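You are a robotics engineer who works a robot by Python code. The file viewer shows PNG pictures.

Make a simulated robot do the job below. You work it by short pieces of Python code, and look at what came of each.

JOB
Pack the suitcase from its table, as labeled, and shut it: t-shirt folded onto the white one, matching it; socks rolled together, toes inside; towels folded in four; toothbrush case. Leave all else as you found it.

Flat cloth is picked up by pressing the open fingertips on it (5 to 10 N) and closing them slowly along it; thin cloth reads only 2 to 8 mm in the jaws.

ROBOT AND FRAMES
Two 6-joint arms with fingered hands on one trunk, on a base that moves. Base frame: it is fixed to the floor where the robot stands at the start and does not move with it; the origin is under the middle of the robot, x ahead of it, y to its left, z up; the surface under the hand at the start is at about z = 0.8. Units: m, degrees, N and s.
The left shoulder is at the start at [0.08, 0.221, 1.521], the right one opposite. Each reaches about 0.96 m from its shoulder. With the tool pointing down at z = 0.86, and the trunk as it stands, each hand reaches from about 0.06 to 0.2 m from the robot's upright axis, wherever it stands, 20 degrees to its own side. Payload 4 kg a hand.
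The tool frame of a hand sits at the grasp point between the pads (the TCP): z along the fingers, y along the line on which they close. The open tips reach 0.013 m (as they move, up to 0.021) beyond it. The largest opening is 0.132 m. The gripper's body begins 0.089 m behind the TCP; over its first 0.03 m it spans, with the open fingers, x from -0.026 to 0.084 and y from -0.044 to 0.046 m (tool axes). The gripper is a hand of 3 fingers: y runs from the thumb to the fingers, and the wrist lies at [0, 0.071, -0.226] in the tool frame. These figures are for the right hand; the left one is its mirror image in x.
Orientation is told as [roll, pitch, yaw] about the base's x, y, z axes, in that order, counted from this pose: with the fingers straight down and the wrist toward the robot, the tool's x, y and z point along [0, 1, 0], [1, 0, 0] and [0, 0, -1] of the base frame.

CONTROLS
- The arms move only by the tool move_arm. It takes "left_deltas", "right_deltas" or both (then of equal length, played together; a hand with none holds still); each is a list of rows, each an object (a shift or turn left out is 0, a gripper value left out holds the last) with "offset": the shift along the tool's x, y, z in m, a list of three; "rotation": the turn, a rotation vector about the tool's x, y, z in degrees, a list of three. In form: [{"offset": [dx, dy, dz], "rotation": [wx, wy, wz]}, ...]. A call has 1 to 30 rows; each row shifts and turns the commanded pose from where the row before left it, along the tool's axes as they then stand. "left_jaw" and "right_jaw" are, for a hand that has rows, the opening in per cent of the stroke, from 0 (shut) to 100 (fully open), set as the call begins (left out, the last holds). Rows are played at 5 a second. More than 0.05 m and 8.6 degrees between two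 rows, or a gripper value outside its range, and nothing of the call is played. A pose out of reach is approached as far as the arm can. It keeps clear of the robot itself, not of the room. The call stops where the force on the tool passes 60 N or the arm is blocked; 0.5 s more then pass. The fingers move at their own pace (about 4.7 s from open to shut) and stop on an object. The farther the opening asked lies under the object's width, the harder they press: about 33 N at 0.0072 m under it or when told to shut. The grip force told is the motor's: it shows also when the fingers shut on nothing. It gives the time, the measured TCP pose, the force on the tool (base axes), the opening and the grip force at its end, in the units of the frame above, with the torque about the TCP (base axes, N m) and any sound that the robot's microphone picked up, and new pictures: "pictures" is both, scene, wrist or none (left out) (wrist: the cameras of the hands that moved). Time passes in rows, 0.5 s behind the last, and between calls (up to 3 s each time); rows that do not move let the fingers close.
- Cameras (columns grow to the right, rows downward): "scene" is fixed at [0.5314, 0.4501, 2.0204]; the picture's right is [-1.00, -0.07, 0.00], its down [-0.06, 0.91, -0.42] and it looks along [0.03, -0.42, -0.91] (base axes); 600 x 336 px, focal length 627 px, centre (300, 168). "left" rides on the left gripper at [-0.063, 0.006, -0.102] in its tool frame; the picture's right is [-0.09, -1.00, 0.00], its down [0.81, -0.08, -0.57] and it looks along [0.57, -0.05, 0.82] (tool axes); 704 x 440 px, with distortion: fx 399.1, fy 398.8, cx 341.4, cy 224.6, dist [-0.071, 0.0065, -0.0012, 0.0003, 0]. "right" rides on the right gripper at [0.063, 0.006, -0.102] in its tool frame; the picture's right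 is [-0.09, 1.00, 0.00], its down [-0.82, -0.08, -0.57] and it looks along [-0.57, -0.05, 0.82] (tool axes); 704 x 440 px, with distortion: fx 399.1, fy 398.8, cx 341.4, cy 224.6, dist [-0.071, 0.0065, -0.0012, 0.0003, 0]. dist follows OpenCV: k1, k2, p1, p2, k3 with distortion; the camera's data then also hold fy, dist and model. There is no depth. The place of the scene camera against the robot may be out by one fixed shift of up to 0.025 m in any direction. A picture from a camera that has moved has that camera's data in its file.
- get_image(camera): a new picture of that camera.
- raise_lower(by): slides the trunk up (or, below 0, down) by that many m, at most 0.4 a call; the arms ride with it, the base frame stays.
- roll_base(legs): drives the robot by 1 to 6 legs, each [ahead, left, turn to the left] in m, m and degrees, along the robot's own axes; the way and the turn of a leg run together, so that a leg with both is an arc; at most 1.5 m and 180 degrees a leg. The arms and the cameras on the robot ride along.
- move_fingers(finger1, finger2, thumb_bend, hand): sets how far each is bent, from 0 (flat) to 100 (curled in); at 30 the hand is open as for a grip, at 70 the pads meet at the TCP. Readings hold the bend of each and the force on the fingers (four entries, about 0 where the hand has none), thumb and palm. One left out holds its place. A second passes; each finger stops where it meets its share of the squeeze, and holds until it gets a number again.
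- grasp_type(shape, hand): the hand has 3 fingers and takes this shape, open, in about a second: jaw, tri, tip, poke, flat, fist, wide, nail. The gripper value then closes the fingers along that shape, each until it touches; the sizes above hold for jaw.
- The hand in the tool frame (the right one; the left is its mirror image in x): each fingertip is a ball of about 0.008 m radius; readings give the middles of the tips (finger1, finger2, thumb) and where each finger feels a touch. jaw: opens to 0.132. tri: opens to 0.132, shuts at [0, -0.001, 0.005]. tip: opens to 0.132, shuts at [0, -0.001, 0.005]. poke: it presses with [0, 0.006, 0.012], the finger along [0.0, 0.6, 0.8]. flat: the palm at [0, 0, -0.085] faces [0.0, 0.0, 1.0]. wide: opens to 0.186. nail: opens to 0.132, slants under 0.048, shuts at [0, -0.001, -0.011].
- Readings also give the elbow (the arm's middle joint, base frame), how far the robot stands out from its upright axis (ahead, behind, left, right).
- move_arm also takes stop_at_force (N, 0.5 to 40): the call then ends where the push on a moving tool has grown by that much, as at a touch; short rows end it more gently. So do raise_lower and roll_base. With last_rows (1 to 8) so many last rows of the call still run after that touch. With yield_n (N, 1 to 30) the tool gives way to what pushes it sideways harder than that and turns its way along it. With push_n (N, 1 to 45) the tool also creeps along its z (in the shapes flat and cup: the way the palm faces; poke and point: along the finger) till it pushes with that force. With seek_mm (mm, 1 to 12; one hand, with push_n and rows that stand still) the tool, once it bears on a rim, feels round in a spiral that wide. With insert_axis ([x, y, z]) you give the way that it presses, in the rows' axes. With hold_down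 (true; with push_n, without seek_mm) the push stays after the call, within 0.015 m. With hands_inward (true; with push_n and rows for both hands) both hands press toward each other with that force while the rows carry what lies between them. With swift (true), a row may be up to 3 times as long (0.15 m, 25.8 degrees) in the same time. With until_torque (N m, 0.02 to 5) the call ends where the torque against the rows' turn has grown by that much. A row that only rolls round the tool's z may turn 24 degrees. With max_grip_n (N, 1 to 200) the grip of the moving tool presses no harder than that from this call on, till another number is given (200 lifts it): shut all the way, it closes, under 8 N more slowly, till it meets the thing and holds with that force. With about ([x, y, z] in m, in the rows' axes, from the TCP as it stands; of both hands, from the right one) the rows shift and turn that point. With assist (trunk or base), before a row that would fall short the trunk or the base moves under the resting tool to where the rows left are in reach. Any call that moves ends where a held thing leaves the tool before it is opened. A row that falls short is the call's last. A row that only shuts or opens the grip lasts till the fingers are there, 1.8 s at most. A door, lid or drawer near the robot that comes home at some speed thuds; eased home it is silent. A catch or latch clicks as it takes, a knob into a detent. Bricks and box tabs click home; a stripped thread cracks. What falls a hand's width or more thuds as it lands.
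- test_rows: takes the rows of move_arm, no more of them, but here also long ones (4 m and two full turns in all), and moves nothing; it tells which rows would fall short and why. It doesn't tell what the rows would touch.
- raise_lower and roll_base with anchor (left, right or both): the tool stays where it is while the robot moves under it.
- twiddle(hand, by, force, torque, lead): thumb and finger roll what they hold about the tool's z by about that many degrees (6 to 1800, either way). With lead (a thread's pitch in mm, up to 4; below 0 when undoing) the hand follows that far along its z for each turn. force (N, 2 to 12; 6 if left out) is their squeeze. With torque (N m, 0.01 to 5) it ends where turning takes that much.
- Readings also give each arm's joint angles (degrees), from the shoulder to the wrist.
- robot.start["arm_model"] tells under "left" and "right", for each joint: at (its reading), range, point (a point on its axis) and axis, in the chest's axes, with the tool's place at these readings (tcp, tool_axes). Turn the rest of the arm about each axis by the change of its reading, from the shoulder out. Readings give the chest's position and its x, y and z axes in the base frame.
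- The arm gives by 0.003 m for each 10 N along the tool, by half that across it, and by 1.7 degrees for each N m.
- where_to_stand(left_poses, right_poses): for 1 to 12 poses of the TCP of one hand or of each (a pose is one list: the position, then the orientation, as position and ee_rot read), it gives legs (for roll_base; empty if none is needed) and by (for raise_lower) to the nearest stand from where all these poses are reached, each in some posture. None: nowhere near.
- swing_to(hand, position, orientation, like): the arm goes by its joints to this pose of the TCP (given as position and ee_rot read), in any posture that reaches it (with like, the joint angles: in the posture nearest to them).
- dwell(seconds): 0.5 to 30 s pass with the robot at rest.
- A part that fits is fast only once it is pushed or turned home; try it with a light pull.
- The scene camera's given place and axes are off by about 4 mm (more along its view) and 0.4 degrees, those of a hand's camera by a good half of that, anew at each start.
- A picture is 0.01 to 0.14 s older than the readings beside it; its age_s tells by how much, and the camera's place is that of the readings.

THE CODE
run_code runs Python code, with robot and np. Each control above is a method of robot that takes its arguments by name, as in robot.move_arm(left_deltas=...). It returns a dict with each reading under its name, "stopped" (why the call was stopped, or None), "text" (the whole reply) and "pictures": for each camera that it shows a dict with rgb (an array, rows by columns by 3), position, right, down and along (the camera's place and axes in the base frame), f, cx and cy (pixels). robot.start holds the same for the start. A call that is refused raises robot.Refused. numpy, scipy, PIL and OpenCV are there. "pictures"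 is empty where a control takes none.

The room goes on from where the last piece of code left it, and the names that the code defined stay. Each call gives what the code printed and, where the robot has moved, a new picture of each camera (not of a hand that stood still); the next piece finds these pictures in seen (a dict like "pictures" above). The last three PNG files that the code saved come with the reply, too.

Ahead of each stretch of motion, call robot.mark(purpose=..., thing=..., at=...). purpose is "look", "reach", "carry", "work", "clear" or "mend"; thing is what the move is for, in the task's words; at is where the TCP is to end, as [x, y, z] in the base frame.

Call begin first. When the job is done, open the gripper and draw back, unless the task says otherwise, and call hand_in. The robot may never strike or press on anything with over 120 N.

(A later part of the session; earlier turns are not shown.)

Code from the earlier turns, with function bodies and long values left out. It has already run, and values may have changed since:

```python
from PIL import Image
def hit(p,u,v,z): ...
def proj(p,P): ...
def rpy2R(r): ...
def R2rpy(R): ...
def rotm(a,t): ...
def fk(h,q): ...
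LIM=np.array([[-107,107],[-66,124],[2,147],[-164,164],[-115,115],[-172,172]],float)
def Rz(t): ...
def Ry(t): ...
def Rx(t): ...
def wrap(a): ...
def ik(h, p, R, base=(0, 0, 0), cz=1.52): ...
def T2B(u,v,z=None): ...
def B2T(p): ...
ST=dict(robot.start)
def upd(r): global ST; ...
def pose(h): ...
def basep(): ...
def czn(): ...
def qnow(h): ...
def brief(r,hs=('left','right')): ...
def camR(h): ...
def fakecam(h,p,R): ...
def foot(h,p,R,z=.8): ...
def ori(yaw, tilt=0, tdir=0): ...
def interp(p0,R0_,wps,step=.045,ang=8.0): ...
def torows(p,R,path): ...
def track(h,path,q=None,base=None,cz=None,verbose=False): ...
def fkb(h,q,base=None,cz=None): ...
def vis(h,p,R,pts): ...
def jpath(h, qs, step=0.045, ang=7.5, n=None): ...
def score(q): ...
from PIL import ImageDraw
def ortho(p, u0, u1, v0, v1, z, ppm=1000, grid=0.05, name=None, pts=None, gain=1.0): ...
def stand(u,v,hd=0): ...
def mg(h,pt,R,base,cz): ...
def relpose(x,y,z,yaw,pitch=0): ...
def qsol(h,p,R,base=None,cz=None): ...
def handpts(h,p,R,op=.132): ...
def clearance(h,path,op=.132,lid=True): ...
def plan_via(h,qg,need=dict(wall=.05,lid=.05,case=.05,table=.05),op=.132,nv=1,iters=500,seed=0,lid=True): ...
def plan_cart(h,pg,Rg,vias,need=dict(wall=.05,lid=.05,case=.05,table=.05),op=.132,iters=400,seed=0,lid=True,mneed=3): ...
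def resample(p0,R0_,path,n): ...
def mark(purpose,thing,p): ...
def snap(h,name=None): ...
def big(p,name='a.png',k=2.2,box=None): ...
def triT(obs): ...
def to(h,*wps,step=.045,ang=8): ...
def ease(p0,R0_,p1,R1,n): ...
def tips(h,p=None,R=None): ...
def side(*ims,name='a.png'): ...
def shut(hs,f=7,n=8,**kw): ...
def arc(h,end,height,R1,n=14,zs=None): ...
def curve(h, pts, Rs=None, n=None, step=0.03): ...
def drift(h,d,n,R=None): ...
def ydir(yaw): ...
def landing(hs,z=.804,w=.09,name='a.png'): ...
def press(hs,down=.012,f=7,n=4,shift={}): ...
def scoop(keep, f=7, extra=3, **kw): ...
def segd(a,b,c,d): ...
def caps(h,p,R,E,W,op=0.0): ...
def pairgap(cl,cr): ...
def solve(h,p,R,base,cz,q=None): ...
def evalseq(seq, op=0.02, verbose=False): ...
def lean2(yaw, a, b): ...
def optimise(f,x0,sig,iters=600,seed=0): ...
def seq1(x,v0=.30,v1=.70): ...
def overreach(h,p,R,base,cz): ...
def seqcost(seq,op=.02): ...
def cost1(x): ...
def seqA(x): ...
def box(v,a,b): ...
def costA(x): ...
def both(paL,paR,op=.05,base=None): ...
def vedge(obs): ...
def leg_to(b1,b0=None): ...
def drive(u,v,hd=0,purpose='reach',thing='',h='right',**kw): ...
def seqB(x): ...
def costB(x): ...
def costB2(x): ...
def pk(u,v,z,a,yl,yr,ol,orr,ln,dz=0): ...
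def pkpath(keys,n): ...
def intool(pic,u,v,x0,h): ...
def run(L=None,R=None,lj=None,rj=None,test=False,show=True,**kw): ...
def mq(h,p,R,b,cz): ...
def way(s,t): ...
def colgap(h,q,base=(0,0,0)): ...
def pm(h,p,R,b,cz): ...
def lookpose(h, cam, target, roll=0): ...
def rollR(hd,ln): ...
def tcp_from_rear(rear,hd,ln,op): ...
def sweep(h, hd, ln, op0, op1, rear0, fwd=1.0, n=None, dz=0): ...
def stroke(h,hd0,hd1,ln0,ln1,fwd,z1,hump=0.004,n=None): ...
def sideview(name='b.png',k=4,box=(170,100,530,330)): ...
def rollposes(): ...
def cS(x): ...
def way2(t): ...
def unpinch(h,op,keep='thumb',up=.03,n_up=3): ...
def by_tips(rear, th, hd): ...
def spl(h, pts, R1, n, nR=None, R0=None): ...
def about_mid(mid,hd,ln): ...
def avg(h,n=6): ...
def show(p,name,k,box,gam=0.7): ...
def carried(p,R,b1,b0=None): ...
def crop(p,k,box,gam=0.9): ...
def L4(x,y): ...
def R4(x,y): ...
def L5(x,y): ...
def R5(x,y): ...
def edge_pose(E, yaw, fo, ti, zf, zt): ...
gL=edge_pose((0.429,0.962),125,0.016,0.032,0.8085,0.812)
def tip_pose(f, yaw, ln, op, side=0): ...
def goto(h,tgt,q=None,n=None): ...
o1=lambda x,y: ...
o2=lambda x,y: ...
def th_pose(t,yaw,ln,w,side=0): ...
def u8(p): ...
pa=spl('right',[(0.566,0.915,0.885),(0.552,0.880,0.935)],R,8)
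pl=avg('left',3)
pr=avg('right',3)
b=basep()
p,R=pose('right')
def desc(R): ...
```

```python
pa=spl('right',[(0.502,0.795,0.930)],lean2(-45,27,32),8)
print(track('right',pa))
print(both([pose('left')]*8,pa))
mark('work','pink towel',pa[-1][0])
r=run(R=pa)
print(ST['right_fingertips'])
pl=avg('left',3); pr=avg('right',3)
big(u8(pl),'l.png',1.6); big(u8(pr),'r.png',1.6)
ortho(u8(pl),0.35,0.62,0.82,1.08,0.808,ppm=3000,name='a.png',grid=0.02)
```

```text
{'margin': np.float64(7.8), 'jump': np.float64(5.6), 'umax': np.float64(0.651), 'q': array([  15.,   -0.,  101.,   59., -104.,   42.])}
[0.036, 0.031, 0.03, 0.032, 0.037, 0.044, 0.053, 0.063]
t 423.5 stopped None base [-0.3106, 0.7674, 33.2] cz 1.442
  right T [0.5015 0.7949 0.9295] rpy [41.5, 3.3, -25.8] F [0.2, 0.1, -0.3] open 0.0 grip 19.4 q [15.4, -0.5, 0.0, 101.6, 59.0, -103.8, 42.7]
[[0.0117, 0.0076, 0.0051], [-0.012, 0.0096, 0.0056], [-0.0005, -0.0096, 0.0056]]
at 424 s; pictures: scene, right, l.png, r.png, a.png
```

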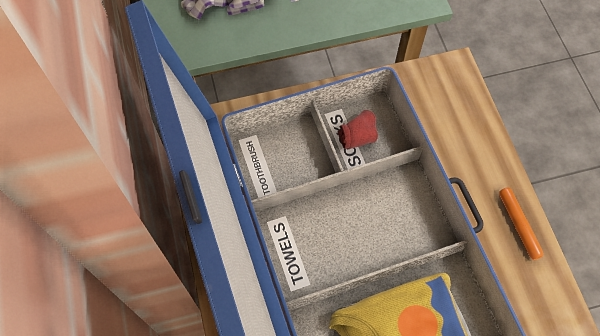

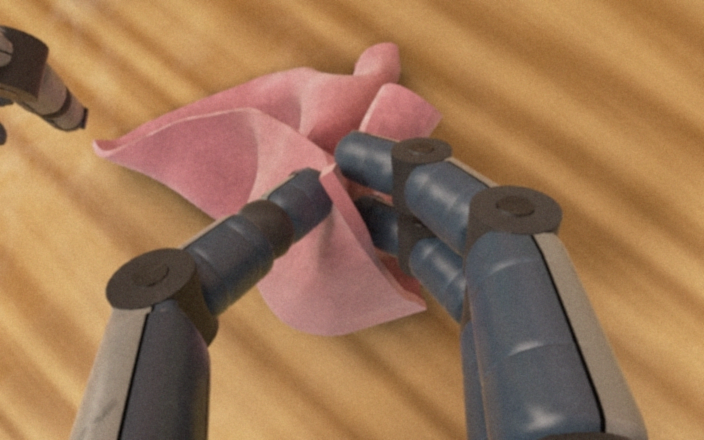

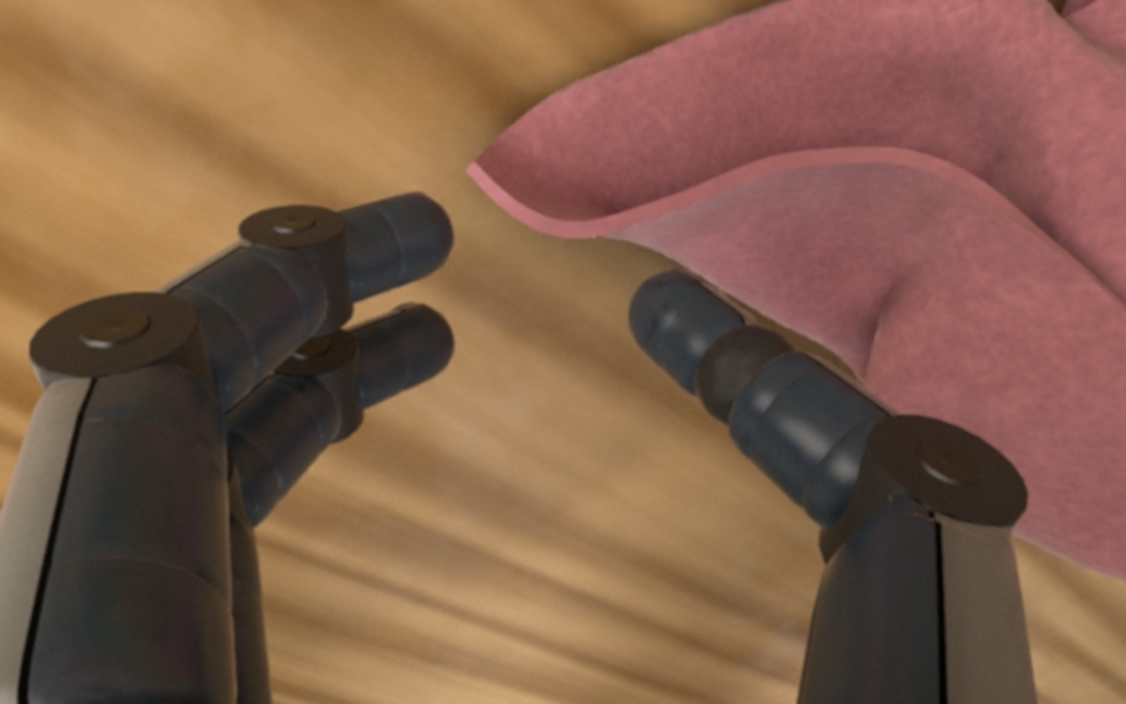

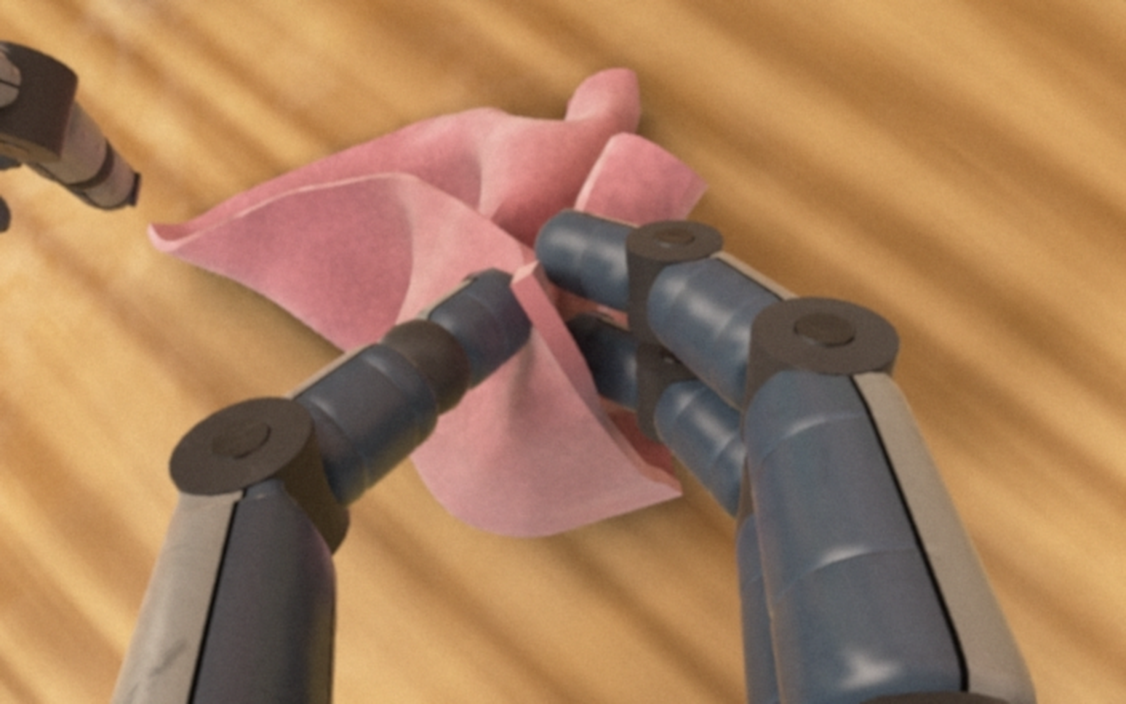

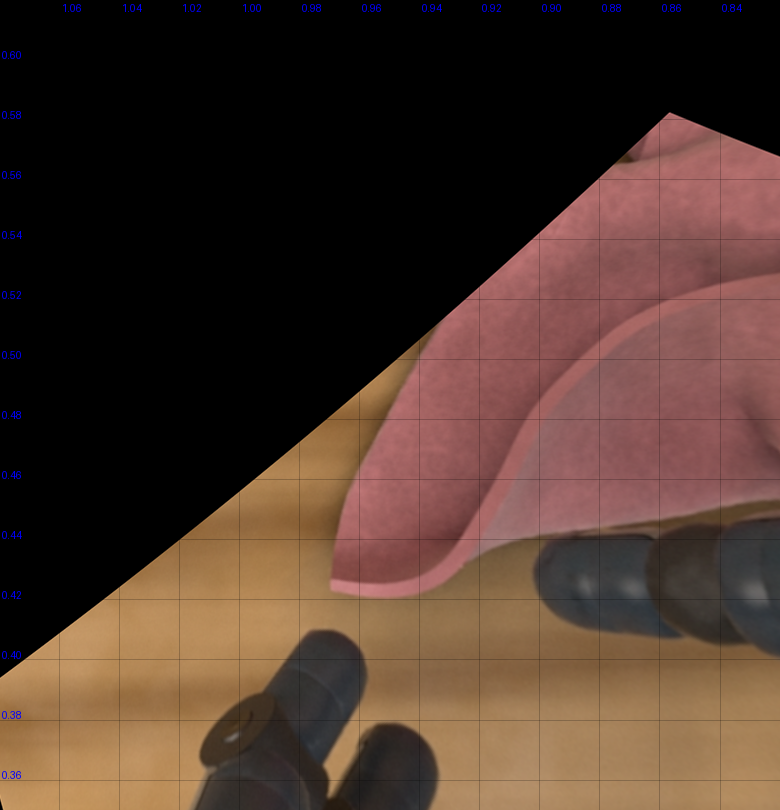

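```python
print(triT([(pl,471/1.6,167/1.6),(pr,151/1.6,229/1.6)]))
def epi(pa,xy,pb,poly):
    # point on ray a whose picture in b is nearest the polyline
    best=None;poly=np.array(poly,float)
    for z in np.arange(0.79,1.3,0.0005):
        X=hit(pa,*xy,z);q=proj(pb,X)[0]
        d=min(np.linalg.norm(q-(a+np.clip((q-a)@(b-a)/((b-a)@(b-a)),0,1)*(b-a))) for a,b in zip(poly[:-1],poly[1:]))
        if best is None or d<best[0]: best=(d,B2T(X))
    return best[1].round(4),round(best[0],1)
poly=np.array([(151,229),(158,245),(178,242),(235,217),(300,190),(360,177),(400,175),(450,197),(520,243)])/1.6
for xy in[(520,208),(570,229),(620,222),(680,198),(760,168),(860,156),(940,168),(1000,200)]:
    print(xy,epi(pl,(xy[0]/1.6,xy[1]/1.6),pr,poly))
side(crop(pl,3,(270,0,520,180)),crop(pr,3,(70,60,280,230)),name='a.png')
```

```text
(array([0.4275, 0.9707, 0.8171]), [0.0002, 0.0002])
(520, 208) (array([0.429 , 0.9548, 0.825 ]), np.float64(0.1))
(570, 229) (array([0.4355, 0.9434, 0.8345]), np.float64(0.1))
(620, 222) (array([0.4459, 0.9356, 0.8375]), np.float64(0.0))
(680, 198) (array([0.4605, 0.928 , 0.8375]), np.float64(0.3))
(760, 168) (array([0.4791, 0.9178, 0.8375]), np.float64(0.4))
(860, 156) (array([0.4979, 0.9014, 0.84  ]), np.float64(0.1))
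(940, 168) (array([0.5092, 0.8861, 0.8455]), np.float64(0.0))
(1000, 200) (array([0.5158, 0.8655, 0.846 ]), np.float64(0.3))
at 424 s; pictures: a.png
```

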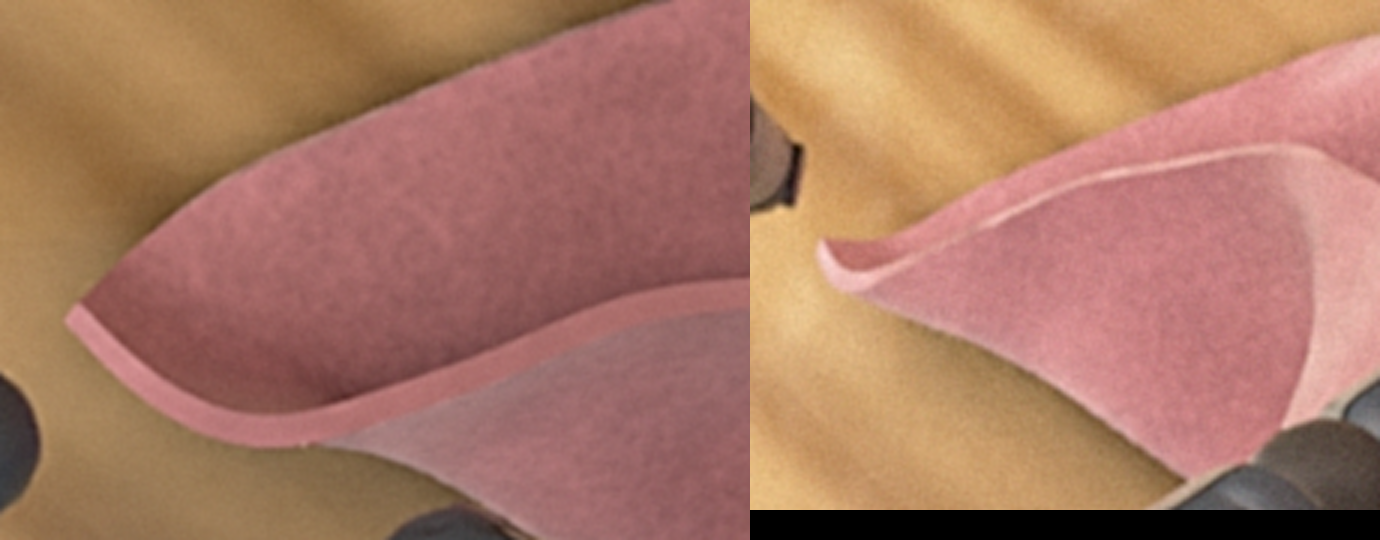

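```python
t=np.array([0.451,0.945,0.8135]);yaw=128
f=np.array([*(t[:2]+ydir(yaw)*0.050),0.809])
p,R=by_tips(f,t,yaw+180);q=B2T(p)
pa=spl('left',[q+[-0.003,0.005,0.036],q+[0,0,0]],R,8,nR=5)
print(track('left',pa),both(pa,[pose('right')]*8))
mark('reach','pink towel',p)
r=run(L=pa)
print(tips('left'))
pl=avg('left',3); pr=avg('right',3)
side(crop(pl,2.2,(200,60,520,300)),crop(pr,3,(40,40,280,230)),name='a.png')
```

```text
{'margin': np.float64(42.5), 'jump': np.float64(1.9), 'umax': np.float64(0.515), 'q': array([-18.,   6.,  84.,  37., -62., 122.])} [0.068, 0.073, 0.078, 0.082, 0.085, 0.088, 0.09, 0.092]
t 426.0 stopped None base [-0.3106, 0.7674, 33.2] cz 1.442
  left T [0.4353 0.965  0.8169] rpy [0.2, 5.4, 146.2] F [-0.5, 1.3, 1.6] open 0.0341 grip 0.1 q [-18.2, 5.5, 0.0, 84.7, 37.3, -62.1, 121.9]
[[0.4309 0.9914 0.8106]
 [0.4107 0.9768 0.8094]
 [0.4518 0.9449 0.8157]]
at 426 s; pictures: scene, left, a.png
```

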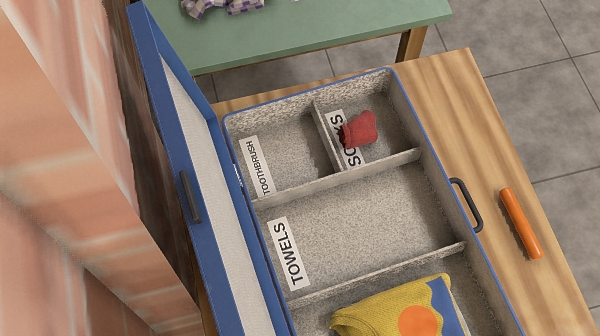

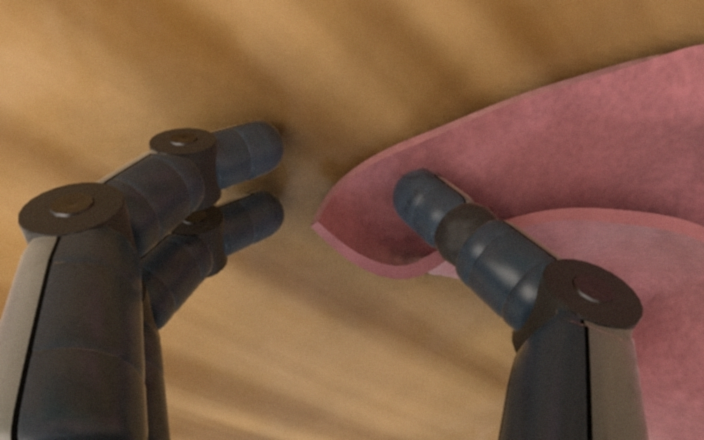

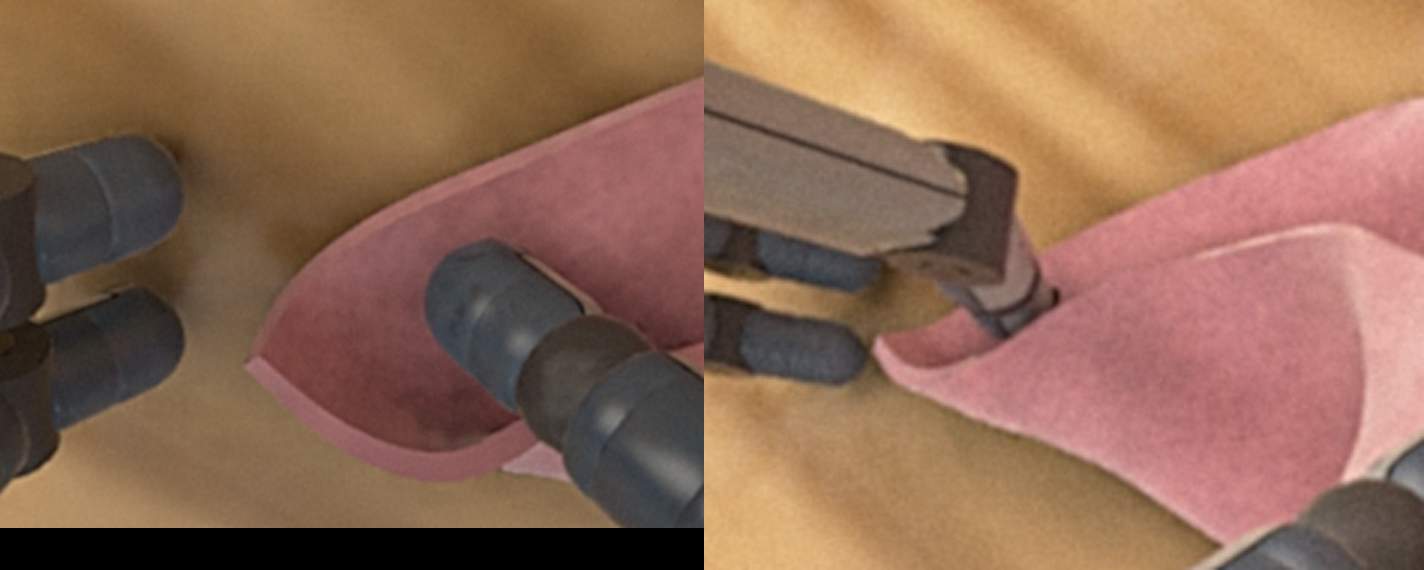

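```python
mark('reach','pink towel',pose('left')[0])
rows=[{'offset':[0,-0.0028,0.002]}]+[{'offset':[0,-0.0028,0]}]*5+[{'offset':[0,0,0]}]*3
r=upd(robot.move_arm(left_deltas=rows,left_jaw=0));brief(r,['left']);print(ST['left_fingertips'],tips('left'))
pl=avg('left',3); pr=avg('right',3)
side(crop(pl,2.2,(200,60,520,300)),crop(pr,3,(40,40,280,230)),name='a.png')
```

```text
t 428.4 stopped None base [-0.3106, 0.7674, 33.2] cz 1.442
  left T [0.4464 0.9512 0.8167] rpy [0.2, 5.5, 146.2] F [0.3, 0.4, 3.8] open 0.0 grip 19.5 q [-20.0, 7.5, 0.0, 82.2, 36.9, -60.6, 123.0]
[[-0.0122, 0.0029, 0.006], [0.0124, 0.0064, 0.0066], [-0.0002, -0.0096, 0.0054]] [[0.4546 0.9605 0.8104]
 [0.4331 0.948  0.8096]
 [0.4528 0.9433 0.8122]]
at 429 s; pictures: scene, left, a.png
```

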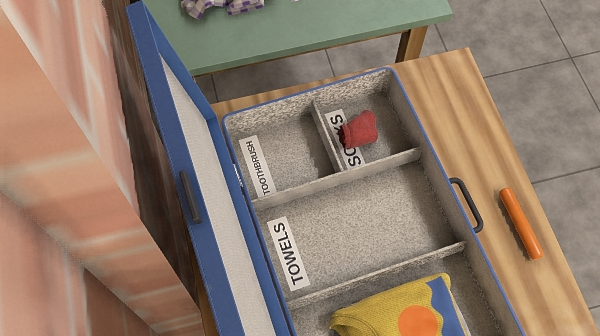

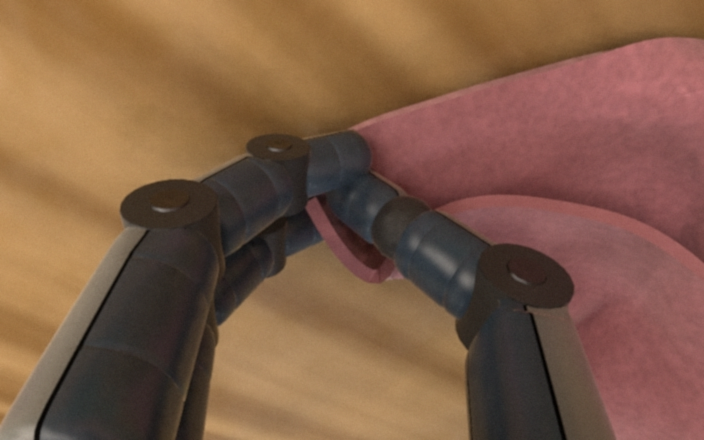

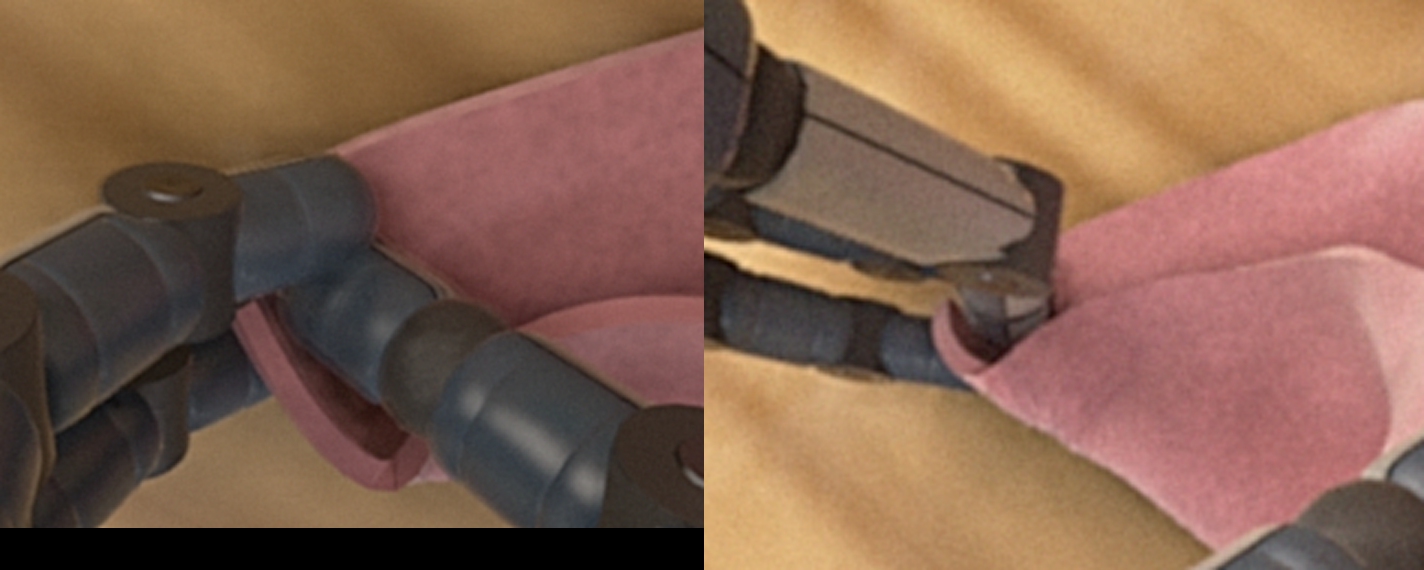

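```python
def lor(phi,yaw,a,b): return Rz(phi)@lean2(yaw,a,b)
def lp(C,phi,e,s,z): 
    q=np.array(C)+ydir(phi)*e+ydir(phi+90)*s;return T2B(q[0],q[1],z)
b=basep()
for C,phi,bb,cz in[((0.22,0.66),-20,b,czn()),((0.22,0.60),-25,b,czn()),((0.22,0.60),-25,b,1.52),((0.24,0.56),-25,stand(-0.09,0.66,0),czn())]:
    print(C,phi,np.round(bb,2),cz)
    for e,z,a in[(0,1.07,15),(0.13,0.96,15),(0.24,0.86,10),(0.15,0.93,25),(0.02,0.82,35)]:
        s=''
        for h,yaw,sb,sv in(('left',150,-30,0.11),('right',-10,40,-0.11)):
            p=lp(C,phi,e,sv,z);R=lor(phi,yaw,a,sb);o=solve(h,p,R,bb,cz,qnow(h))
            s+=' %s %s pm %d |'%(h,None if o is None else o[0].round(0),pm(h,p,R,bb,cz))
        print('  ',e,z,s)
```

```text
(0.22, 0.66) -20 [-0.31  0.77 33.2 ] 1.442
   0 1.07  left [-44. -11. 135.  35. -62. 168.] pm 3 | right [  89.  -14.  141.    7. -177.  -53.] pm -49 |
   0.13 0.96  left [-41.   3. 101.  47. -49. 150.] pm 21 | right [  71.   -7.  114.   33. -153.  -18.] pm -34 |
   0.24 0.86  left [-39.  25.  56.  64. -40. 126.] pm 27 | right [  61.   10.   79.   28. -135.  -20.] pm -18 |
   0.15 0.93  left [-42.   1.  95.  59. -35. 132.] pm 32 | right [  73.   -9.  112.   32. -140.  -26.] pm -25 |
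   0.02 0.82  left [-47. -18.  89. 122. -25.  61.] pm 22 | right [ 101.  -24.  103.   10. -122.  -71.] pm -7 |
(0.22, 0.6) -25 [-0.31  0.77 33.2 ] 1.442
   0 1.07  left [-51.  -3. 128.  33. -61. 170.] pm 1 | right [  97.   -7.  135.  -28. -177.  -90.] pm -51 |
   0.13 0.96  left [-48.  11.  92.  46. -46. 150.] pm 21 | right [  80.   -0.  108.   28. -154.  -25.] pm -35 |
   0.24 0.86  left [-46.  38.  33.  76. -36. 112.] pm 3 | right [  70.   16.   70.   23. -135.  -26.] pm -16 |
   0.15 0.93  left [-49.   9.  85.  60. -33. 131.] pm 29 | right [  82.   -3.  105.   29. -142.  -31.] pm -27 |
   0.02 0.82  left [-54. -10.  82. 123. -23.  61.] pm 20 | right [ 106.  -17.   98.   10. -124.  -70.] pm -9 |
(0.22, 0.6) -25 [-0.31  0.77 33.2 ] 1.52
   0 1.07  left [-51.  -8. 118.  38. -50. 161.] pm 11 | right [  97.  -12.  125.   -4. -163.  -66.] pm -38 |
   0.13 0.96  left [-48.  11.  78.  58. -38. 135.] pm 35 | right [  80.   -1.   96.   19. -142.  -35.] pm -23 |
   0.24 0.86  left None pm -45 | right [  70.   21.   49.   19. -120.  -33.] pm -3 |
   0.15 0.93  left [-49.  11.  69.  82. -28. 105.] pm 25 | right [  82.   -3.   92.   23. -130.  -39.] pm -15 |
   0.02 0.82  left [-54.  -3.  60. 143. -34.  38.] pm 20 | right [ 106.  -12.   81.    9. -111.  -73.] pm 1 |
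(0.24, 0.56) -25 [-0.29  0.6  18.2 ] 1.442
   0 1.07  left [-11. -13. 137.  53. -75. 154.] pm 10 | right [  41.  -22.  147.   69. -149.   33.] pm -33 |
   0.13 0.96  left [-16.   1. 103.  57. -61. 139.] pm 32 | right [  34.   -8.  115.   51. -135.   14.] pm -20 |
   0.24 0.86  left [-18.  22.  60.  66. -51. 121.] pm 32 | right [  32.   12.   77.   41. -124.    0.] pm -8 |
   0.15 0.93  left [-16.  -1.  97.  68. -49. 122.] pm 35 | right [  35.  -11.  113.   45. -123.    2.] pm -7 |
   0.02 0.82  left [-11. -19.  90. 102. -49.  76.] pm 21 | right [  46.  -33.  109.   36. -100.  -29.] pm -22 |
at 429 s; pictures: none, as the robot has not moved
```

```python
bb=stand(-0.10,0.50,0)
for cz in(1.442,1.52):
  for C,phi in[((0.30,0.52),0),((0.30,0.56),-15),((0.34,0.56),-15),((0.30,0.58),-30)]:
    print(cz,C,phi)
    for h,opts in(('left',[(150,-30),(135,-30)]),('right',[(-10,35),(-30,35),(-45,35),(-30,20)])):
        for yaw,sb in opts:
            ms=[]
            for e,z,a in[(0,1.07,30),(0.12,0.96,30),(0.22,0.86,25),(0.14,0.93,30),(0.02,0.82,40)]:
                p=lp(C,phi,e,0.11 if h=='left' else -0.11,z);R=lor(phi,yaw,a,sb);ms.append(int(pm(h,p,R,bb,cz)))
            print('    ',h,yaw,sb,ms)
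```

```text
1.442 (0.3, 0.52) 0
     left 150 -30 [0, 15, 39, 20, 3]
     left 135 -30 [-2, 18, 45, 24, 1]
     right -10 35 [-17, -2, 10, 1, 14]
     right -30 35 [-9, 1, 12, 5, 13]
     right -45 35 [-2, 7, 15, 9, 12]
     right -30 20 [-12, 1, 14, 6, 17]
1.442 (0.3, 0.56) -15
     left 150 -30 [7, 34, 42, 37, 11]
     left 135 -30 [14, 37, 34, 40, 17]
     right -10 35 [1, 9, 16, 12, 23]
     right -30 35 [2, 16, 20, 18, 21]
     right -45 35 [2, 23, 25, 25, 20]
     right -30 20 [0, 13, 20, 17, 27]
1.442 (0.34, 0.56) -15
     left 150 -30 [19, 40, 25, 44, 24]
     left 135 -30 [22, 40, 16, 43, 30]
     right -10 35 [0, 9, 18, 12, 22]
     right -30 35 [7, 16, 22, 19, 20]
     right -45 35 [7, 23, 26, 25, 19]
     right -30 20 [2, 13, 22, 17, 26]
1.442 (0.3, 0.58) -30
     left 150 -30 [20, 36, 21, 39, 27]
     left 135 -30 [12, 26, 12, 29, 18]
     right -10 35 [-2, 20, 23, 19, 33]
     right -30 35 [-1, 18, 30, 17, 30]
     right -45 35 [-1, 18, 31, 16, 20]
     right -30 20 [-1, 21, 28, 23, 34]
1.52 (0.3, 0.52) 0
     left 150 -30 [-1, 16, 31, 24, 8]
     left 135 -30 [-4, 20, 25, 28, 9]
     right -10 35 [-7, 7, 8, 11, 19]
     right -30 35 [-2, 9, 3, 13, 20]
     right -45 35 [2, 13, 1, 16, 21]
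     right -30 20 [-1, 11, 20, 16, 18]
1.52 (0.3, 0.56) -15
     left 150 -30 [1, 35, 8, 39, 30]
     left 135 -30 [7, 38, 1, 42, 29]
     right -10 35 [11, 19, 27, 22, 24]
     right -30 35 [13, 24, 29, 26, 21]
     right -45 35 [13, 22, 32, 29, 20]
     right -30 20 [10, 24, 31, 27, 27]
1.52 (0.34, 0.56) -15
     left 150 -30 [14, 42, -36, 46, 24]
     left 135 -30 [21, 42, -40, 44, 20]
     right -10 35 [10, 19, 22, 22, 22]
     right -30 35 [17, 24, 18, 27, 20]
     right -45 35 [18, 30, 17, 32, 20]
     right -30 20 [14, 23, 31, 27, 25]
1.52 (0.3, 0.58) -30
     left 150 -30 [22, 38, -38, 40, 12]
     left 135 -30 [13, 28, -42, 31, 7]
     right -10 35 [8, 20, 33, 19, 31]
     right -30 35 [9, 18, 36, 17, 21]
     right -45 35 [10, 18, 34, 16, 16]
     right -30 20 [8, 23, 36, 23, 31]
at 429 s; pictures: none, as the robot has not moved
```

```python
M=(0.395,0.945);phi=-3
tl=B2T(lp(M,phi,0,0.098,1.075));tr=B2T(lp(M,phi,0,-0.098,1.075))
RL=lor(phi,142,25,-25);RR=lor(phi,-38,32,33)
paL=spl('left',[(0.442,0.962,0.86),(0.425,1.005,0.98),tl],RL,14)
paR=spl('right',[(0.490,0.797,0.955),(0.44,0.822,1.02),tr],RR,14)
print(track('left',paL),track('right',paR),both(paL,paR,0.0))
print([round(float(np.linalg.norm(a[0]-b[0])),3) for a,b in zip(paL,paR)])
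```

```text
{'margin': np.float64(21.2), 'jump': np.float64(3.9), 'umax': np.float64(0.525), 'q': array([  6.,  -3., 126.,  63., -78., 133.])} {'margin': np.float64(8.1), 'jump': np.float64(3.3), 'umax': np.float64(0.579), 'q': array([   2.,  -13.,  139.,   56., -104.,   63.])} [0.112, 0.118, 0.12, 0.122, 0.124, 0.127, 0.131, 0.136, 0.141, 0.146, 0.15, 0.153, 0.156, 0.158]
[0.199, 0.198, 0.197, 0.195, 0.193, 0.19, 0.188, 0.187, 0.187, 0.188, 0.189, 0.191, 0.193, 0.196]
at 429 s; pictures: none, as the robot has not moved
```

```python
mark('carry','pink towel',paL[-1][0])
r=run(L=paL,R=paR)
print(ST['left_fingertips'],ST['right_fingertips'])
pl=avg('left',3); pr=avg('right',3)
big(u8(pl),'l.png',1.6); big(u8(pr),'r.png',1.6)
```

```text
t 432.1 stopped None base [-0.3106, 0.7674, 33.2] cz 1.442
  left T [0.3998 1.0422 1.0739] rpy [5.1, 34.8, 159.0] F [-0.3, 1.3, -0.1] open 0.0 grip 19.7 q [5.5, -3.3, 0.0, 126.0, 62.5, -77.2, 133.7]
  right T [0.3891 0.8463 1.0745] rpy [46.1, -4.6, -24.7] F [-0.1, 0.4, -0.2] open 0.0 grip 19.7 q [2.9, -13.5, 0.0, 139.1, 56.4, -104.5, 61.6]
[[-0.0128, -0.0008, 0.0036], [0.0118, 0.006, 0.0068], [-0.0005, -0.0038, 0.0031]] [[0.0117, 0.0076, 0.0051], [-0.012, 0.0096, 0.0056], [-0.0005, -0.0096, 0.0056]]
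at 433 s; pictures: scene, right, left, l.png, r.png
```

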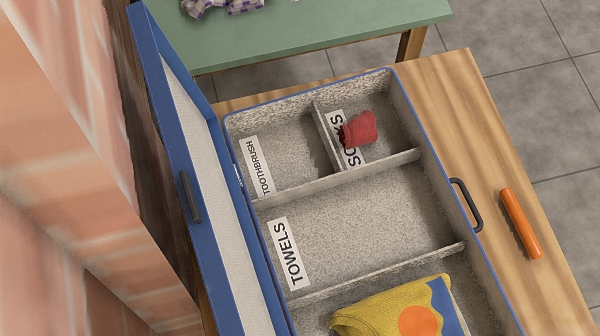

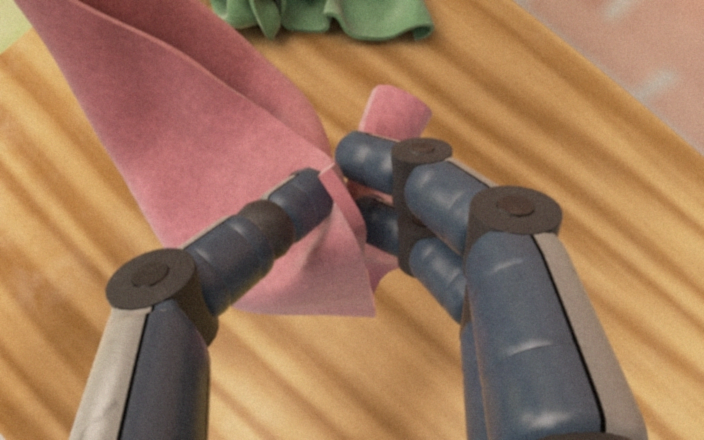

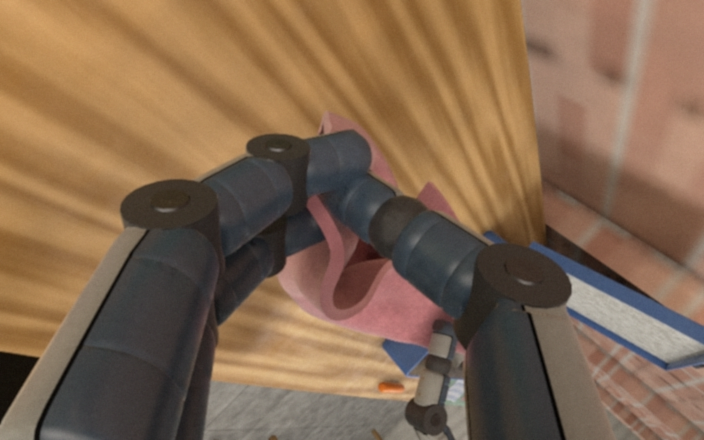

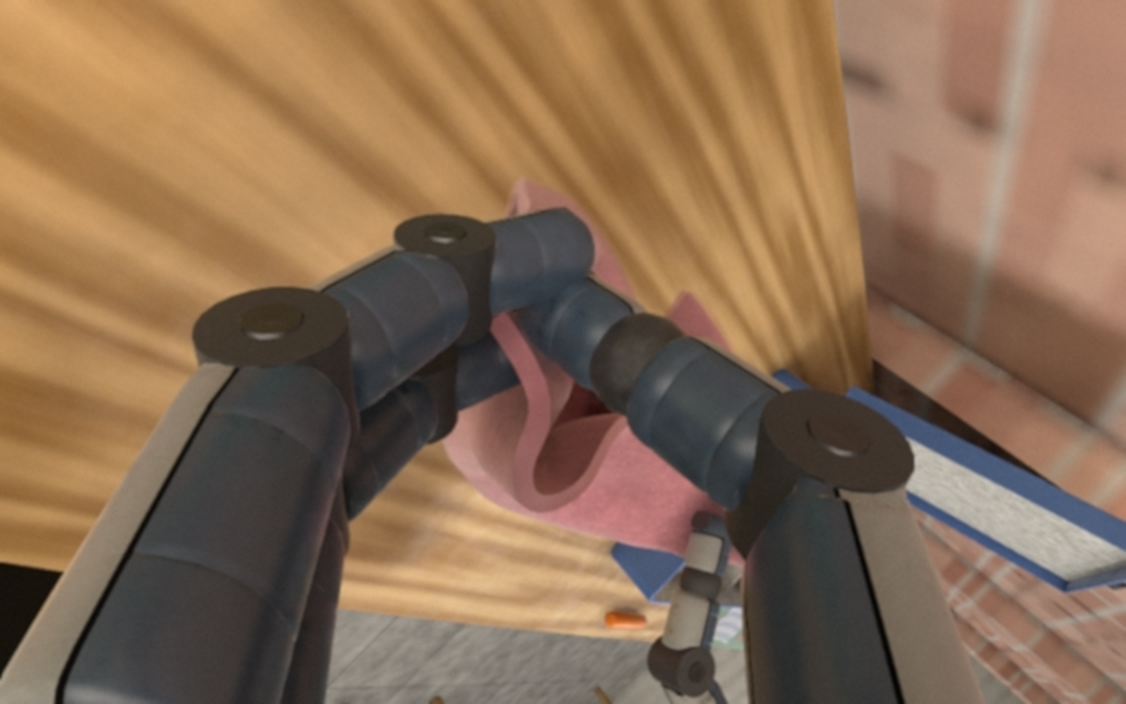

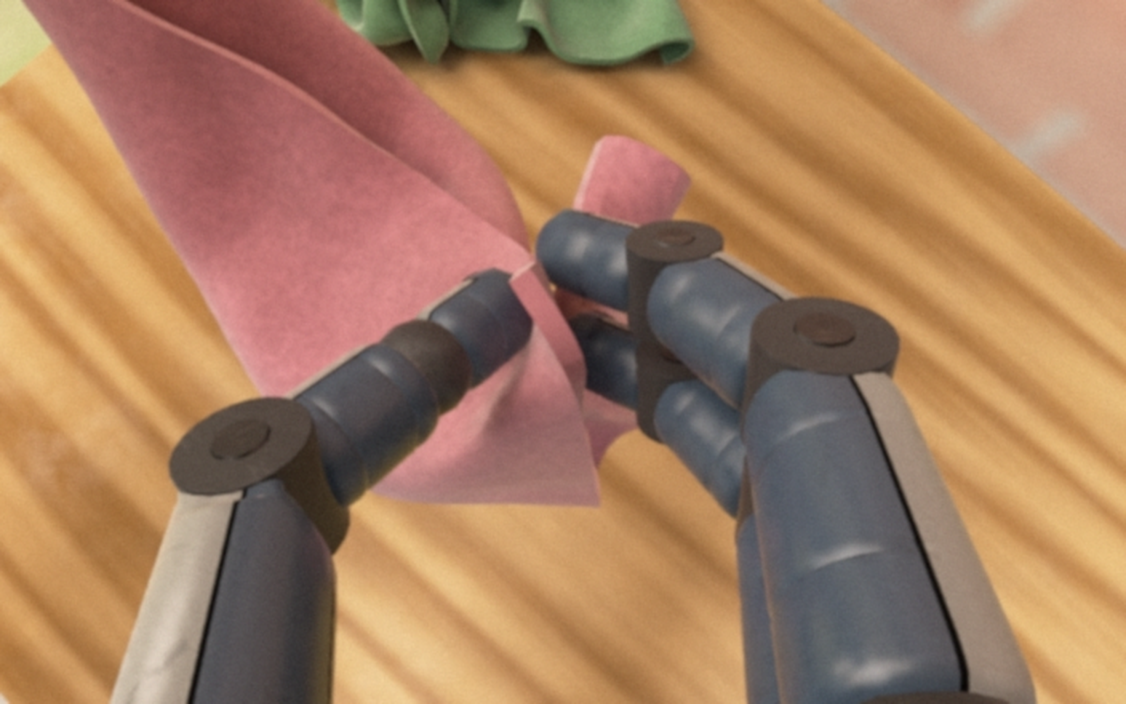

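```python
for a in[(522,180),(688,293)]:
    for b_ in[(690,180),(598,505),(605,137),(597,470)]:
        print(a,b_,triT([(pl,a[0]/1.6,a[1]/1.6),(pr,b_[0]/1.6,b_[1]/1.6)]))
poly=np.array([(110,0),(200,42),(290,90),(370,140),(450,197),(520,243)])/1.6
for xy in[(500,322),(533,400),(524,470),(545,505),(585,480),(610,430)]:
    print(xy,epi(pl,(xy[0]/1.6,xy[1]/1.6),pr,poly))
side(crop(pl,3,(250,90,490,370)),crop(pr,3,(220,60,460,340)),name='a.png')
```

```text
(522, 180) (690, 180) (array([0.4845, 0.8858, 0.8936]), [0.042, 0.042])
(522, 180) (598, 505) (array([0.4263, 0.7972, 0.7661]), [0.0426, 0.0426])
(522, 180) (605, 137) (array([0.4706, 0.9187, 0.9198]), [0.0312, 0.0312])
(522, 180) (597, 470) (array([0.4331, 0.8101, 0.7758]), [0.0335, 0.0335])
(688, 293) (690, 180) (array([0.469 , 0.8609, 0.9854]), [0.0093, 0.0093])
(688, 293) (598, 505) (array([0.4225, 0.8163, 0.9579]), [0.0473, 0.0473])
(688, 293) (605, 137) (array([0.4587, 0.8886, 0.9997]), [0.0045, 0.0045])
(688, 293) (597, 470) (array([0.4266, 0.8227, 0.9586]), [0.0421, 0.0421])
(500, 322) (array([0.3909, 0.9943, 1.023 ]), np.float64(0.1))
(533, 400) (array([0.3821, 0.9891, 1.0475]), np.float64(0.4))
(524, 470) (array([0.367 , 0.9861, 1.0595]), np.float64(27.4))
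(545, 505) (array([0.3637, 0.9783, 1.0675]), np.float64(36.7))
(585, 480) (array([0.3762, 0.9746, 1.069 ]), np.float64(2.3))
(610, 430) (array([0.3898, 0.9529, 1.052 ]), np.float64(0.3))
at 433 s; pictures: a.png
```

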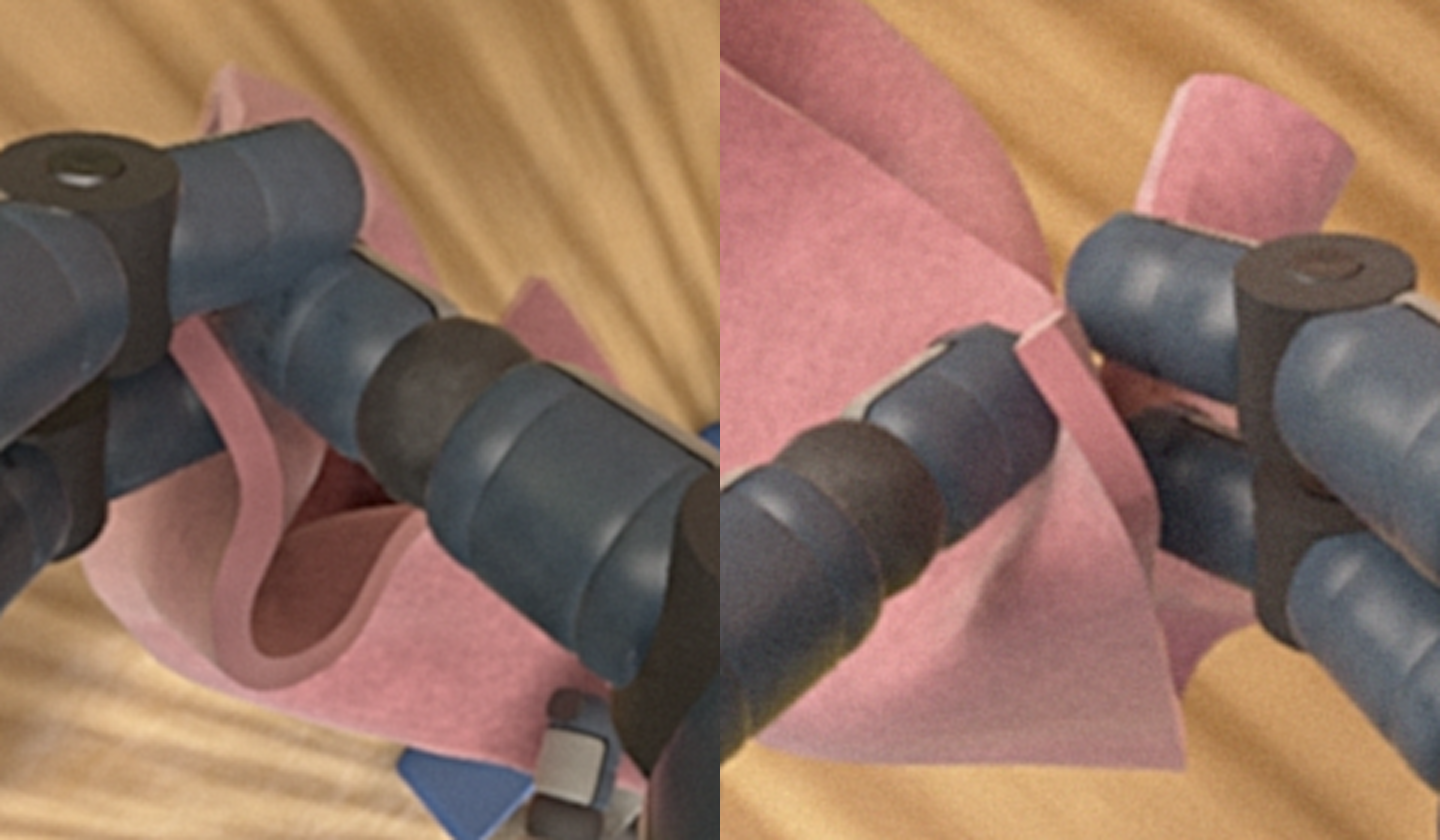

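```python
def epis(pa,pts,pb,zs,k=1.6,name='a.png',box=None):
    I=Image.fromarray(u8(pb)['rgb']).resize((int(704*k),int(440*k)),Image.LANCZOS);d=ImageDraw.Draw(I)
    cols=[(255,255,0),(0,255,255),(0,255,0),(255,255,255),(255,128,0),(0,0,255)]
    for c,xy in zip(cols,pts):
        for z in zs:
            X=hit(pa,xy[0]/k,xy[1]/k,z);q=proj(pb,X)[0]*k
            d.ellipse([q[0]-2,q[1]-2,q[0]+2,q[1]+2],fill=c);d.text((q[0]+3,q[1]-5),'%.2f'%z,fill=c)
        print(xy,[B2T(hit(pa,xy[0]/k,xy[1]/k,z)).round(3).tolist() for z in (zs[0],zs[len(zs)//2],zs[-1])])
    I.save(name)
zs=np.arange(0.82,1.05,0.03)
epis(pr,[(605,137),(690,180),(598,505),(380,497),(480,150)],pl,zs,name='a.png')
epis(pl,[(522,180),(688,293),(447,440),(690,555)],pr,zs,name='b.png')
```

```text
(605, 137) [[0.555, 0.947, 0.82], [0.494, 0.908, 0.94], [0.448, 0.879, 1.03]]
(690, 180) [[0.571, 0.888, 0.82], [0.505, 0.868, 0.94], [0.455, 0.853, 1.03]]
(598, 505) [[0.382, 0.794, 0.82], [0.377, 0.805, 0.94], [0.373, 0.813, 1.03]]
(380, 497) [[0.299, 0.888, 0.82], [0.321, 0.868, 0.94], [0.337, 0.853, 1.03]]
(480, 150) [[0.493, 0.998, 0.82], [0.452, 0.943, 0.94], [0.421, 0.901, 1.03]]
(522, 180) [[0.459, 0.85, 0.82], [0.437, 0.954, 0.94], [0.421, 1.032, 1.03]]
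(688, 293) [[0.52, 0.6, 0.82], [0.476, 0.795, 0.94], [0.443, 0.941, 1.03]]
(447, 440) [[0.272, 0.713, 0.82], [0.319, 0.867, 0.94], [0.353, 0.982, 1.03]]
(690, 555) [[0.285, -0.029, 0.82], [0.327, 0.395, 0.94], [0.358, 0.713, 1.03]]
at 433 s; pictures: a.png, b.png
```

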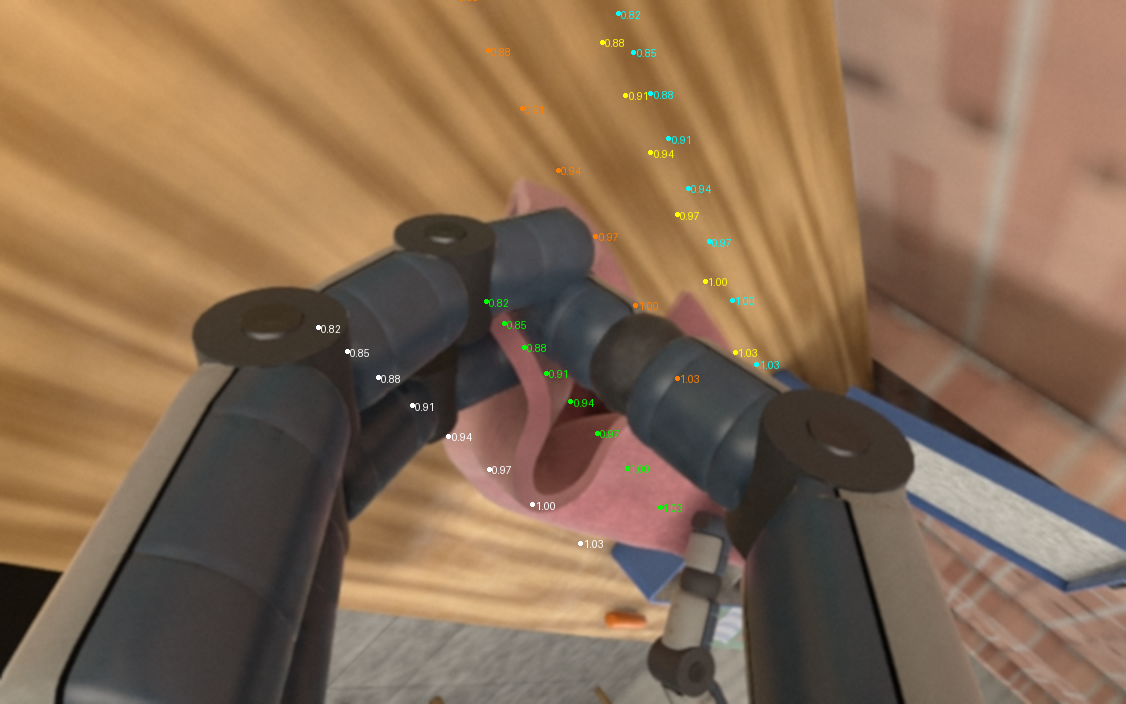

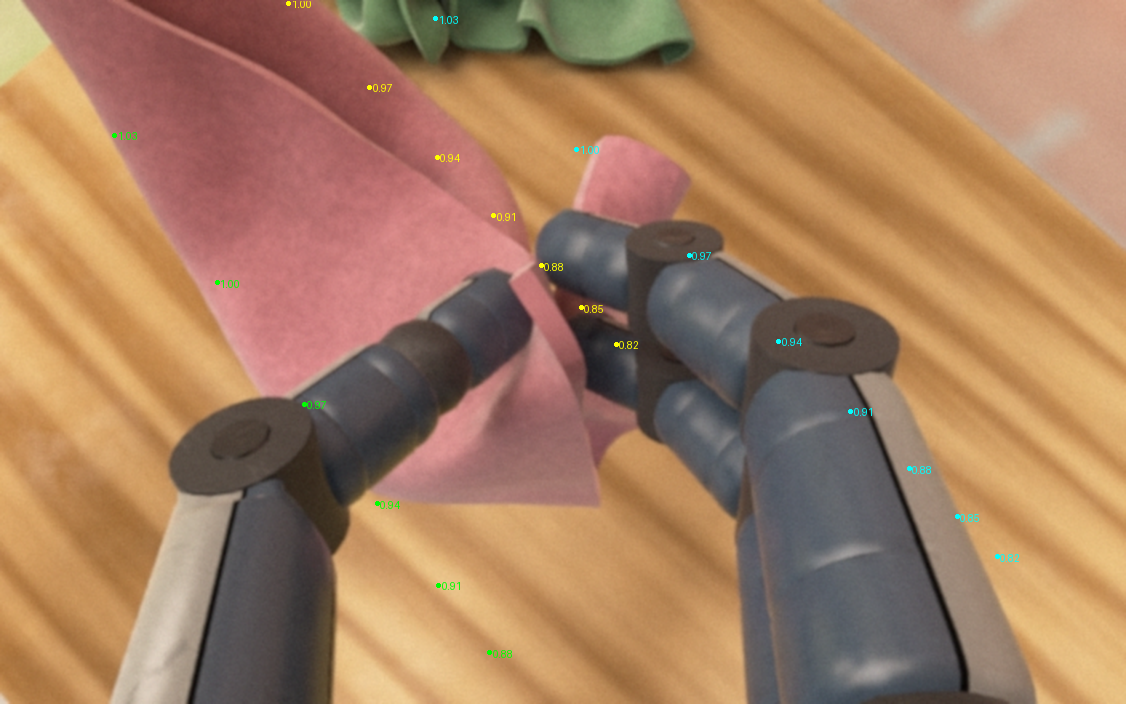

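```python
for k,v in ST.items():
    if k.startswith('right') or k.startswith('left'): print(k,v)
pr=avg('right',10);pl=avg('left',10)
show(pr,'a.png',6,(290,70,450,290),gam=0.6)
show(pl,'b.png',5,(330,170,520,400),gam=0.6)
```

```text
left_position [0.0543, 1.1149, 1.0739]
left_ee_rot [5.1, 34.8, 159.0]
left_force [-0.3, 1.3, -0.1]
left_wrist_torque [-0.21, -0.03, -0.18]
left_opening 0.0
left_grip_force 19.7
left_shape jaw
left_bend [73.0, 70.0, 71.0]
left_finger forces [0.0, 0.0, 0.0, 0.0, 0.0, 0.0]
left_fingertips [[-0.0128, -0.0008, 0.0036], [0.0118, 0.006, 0.0068], [-0.0005, -0.0038, 0.0031]]
left_joint angles [5.5, -3.3, 0.0, 126.0, 62.5, -77.2, 133.7]
left_elbow [-0.355, 1.008, 1.066]
right_position [0.1053, 0.9255, 1.0745]
right_ee_rot [46.1, -4.6, -24.7]
right_force [-0.1, 0.4, -0.2]
right_wrist_torque [0.0, 0.07, -0.06]
right_opening 0.0
right_grip_force 19.7
right_shape jaw
right_bend [70.0, 69.0, 70.0]
right_finger forces [0.0, 0.0, 0.0, 0.0, 0.0, 0.1]
right_fingertips [[0.0117, 0.0076, 0.0051], [-0.012, 0.0096, 0.0056], [-0.0005, -0.0096, 0.0056]]
right_joint angles [2.9, -13.5, 0.0, 139.1, 56.4, -104.5, 61.6]
right_elbow [-0.171, 0.602, 1.069]
left joints allow a turn about the tool's z of [60.0, -30.0]
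right joints allow a turn about the tool's z of [100.0, -20.0]
left_mean force [-0.81, 1.02, 2.86]
right_mean force [-0.08, 0.35, -0.43]
right hand out of reach, approached as far as the arm can row 15 (row 15: joint 5 at its end (1 is at the shoulder); short by 0.008 m and 1.0 degrees)
left_touch [[-0.013, 0.0253, 0.0157], None, None]
left hand out of reach, approached as far as the arm can row 8 (row 8: the arm is stretched; short by 0.004 m and 0.0 degrees)
at 433 s; pictures: a.png, b.png
```

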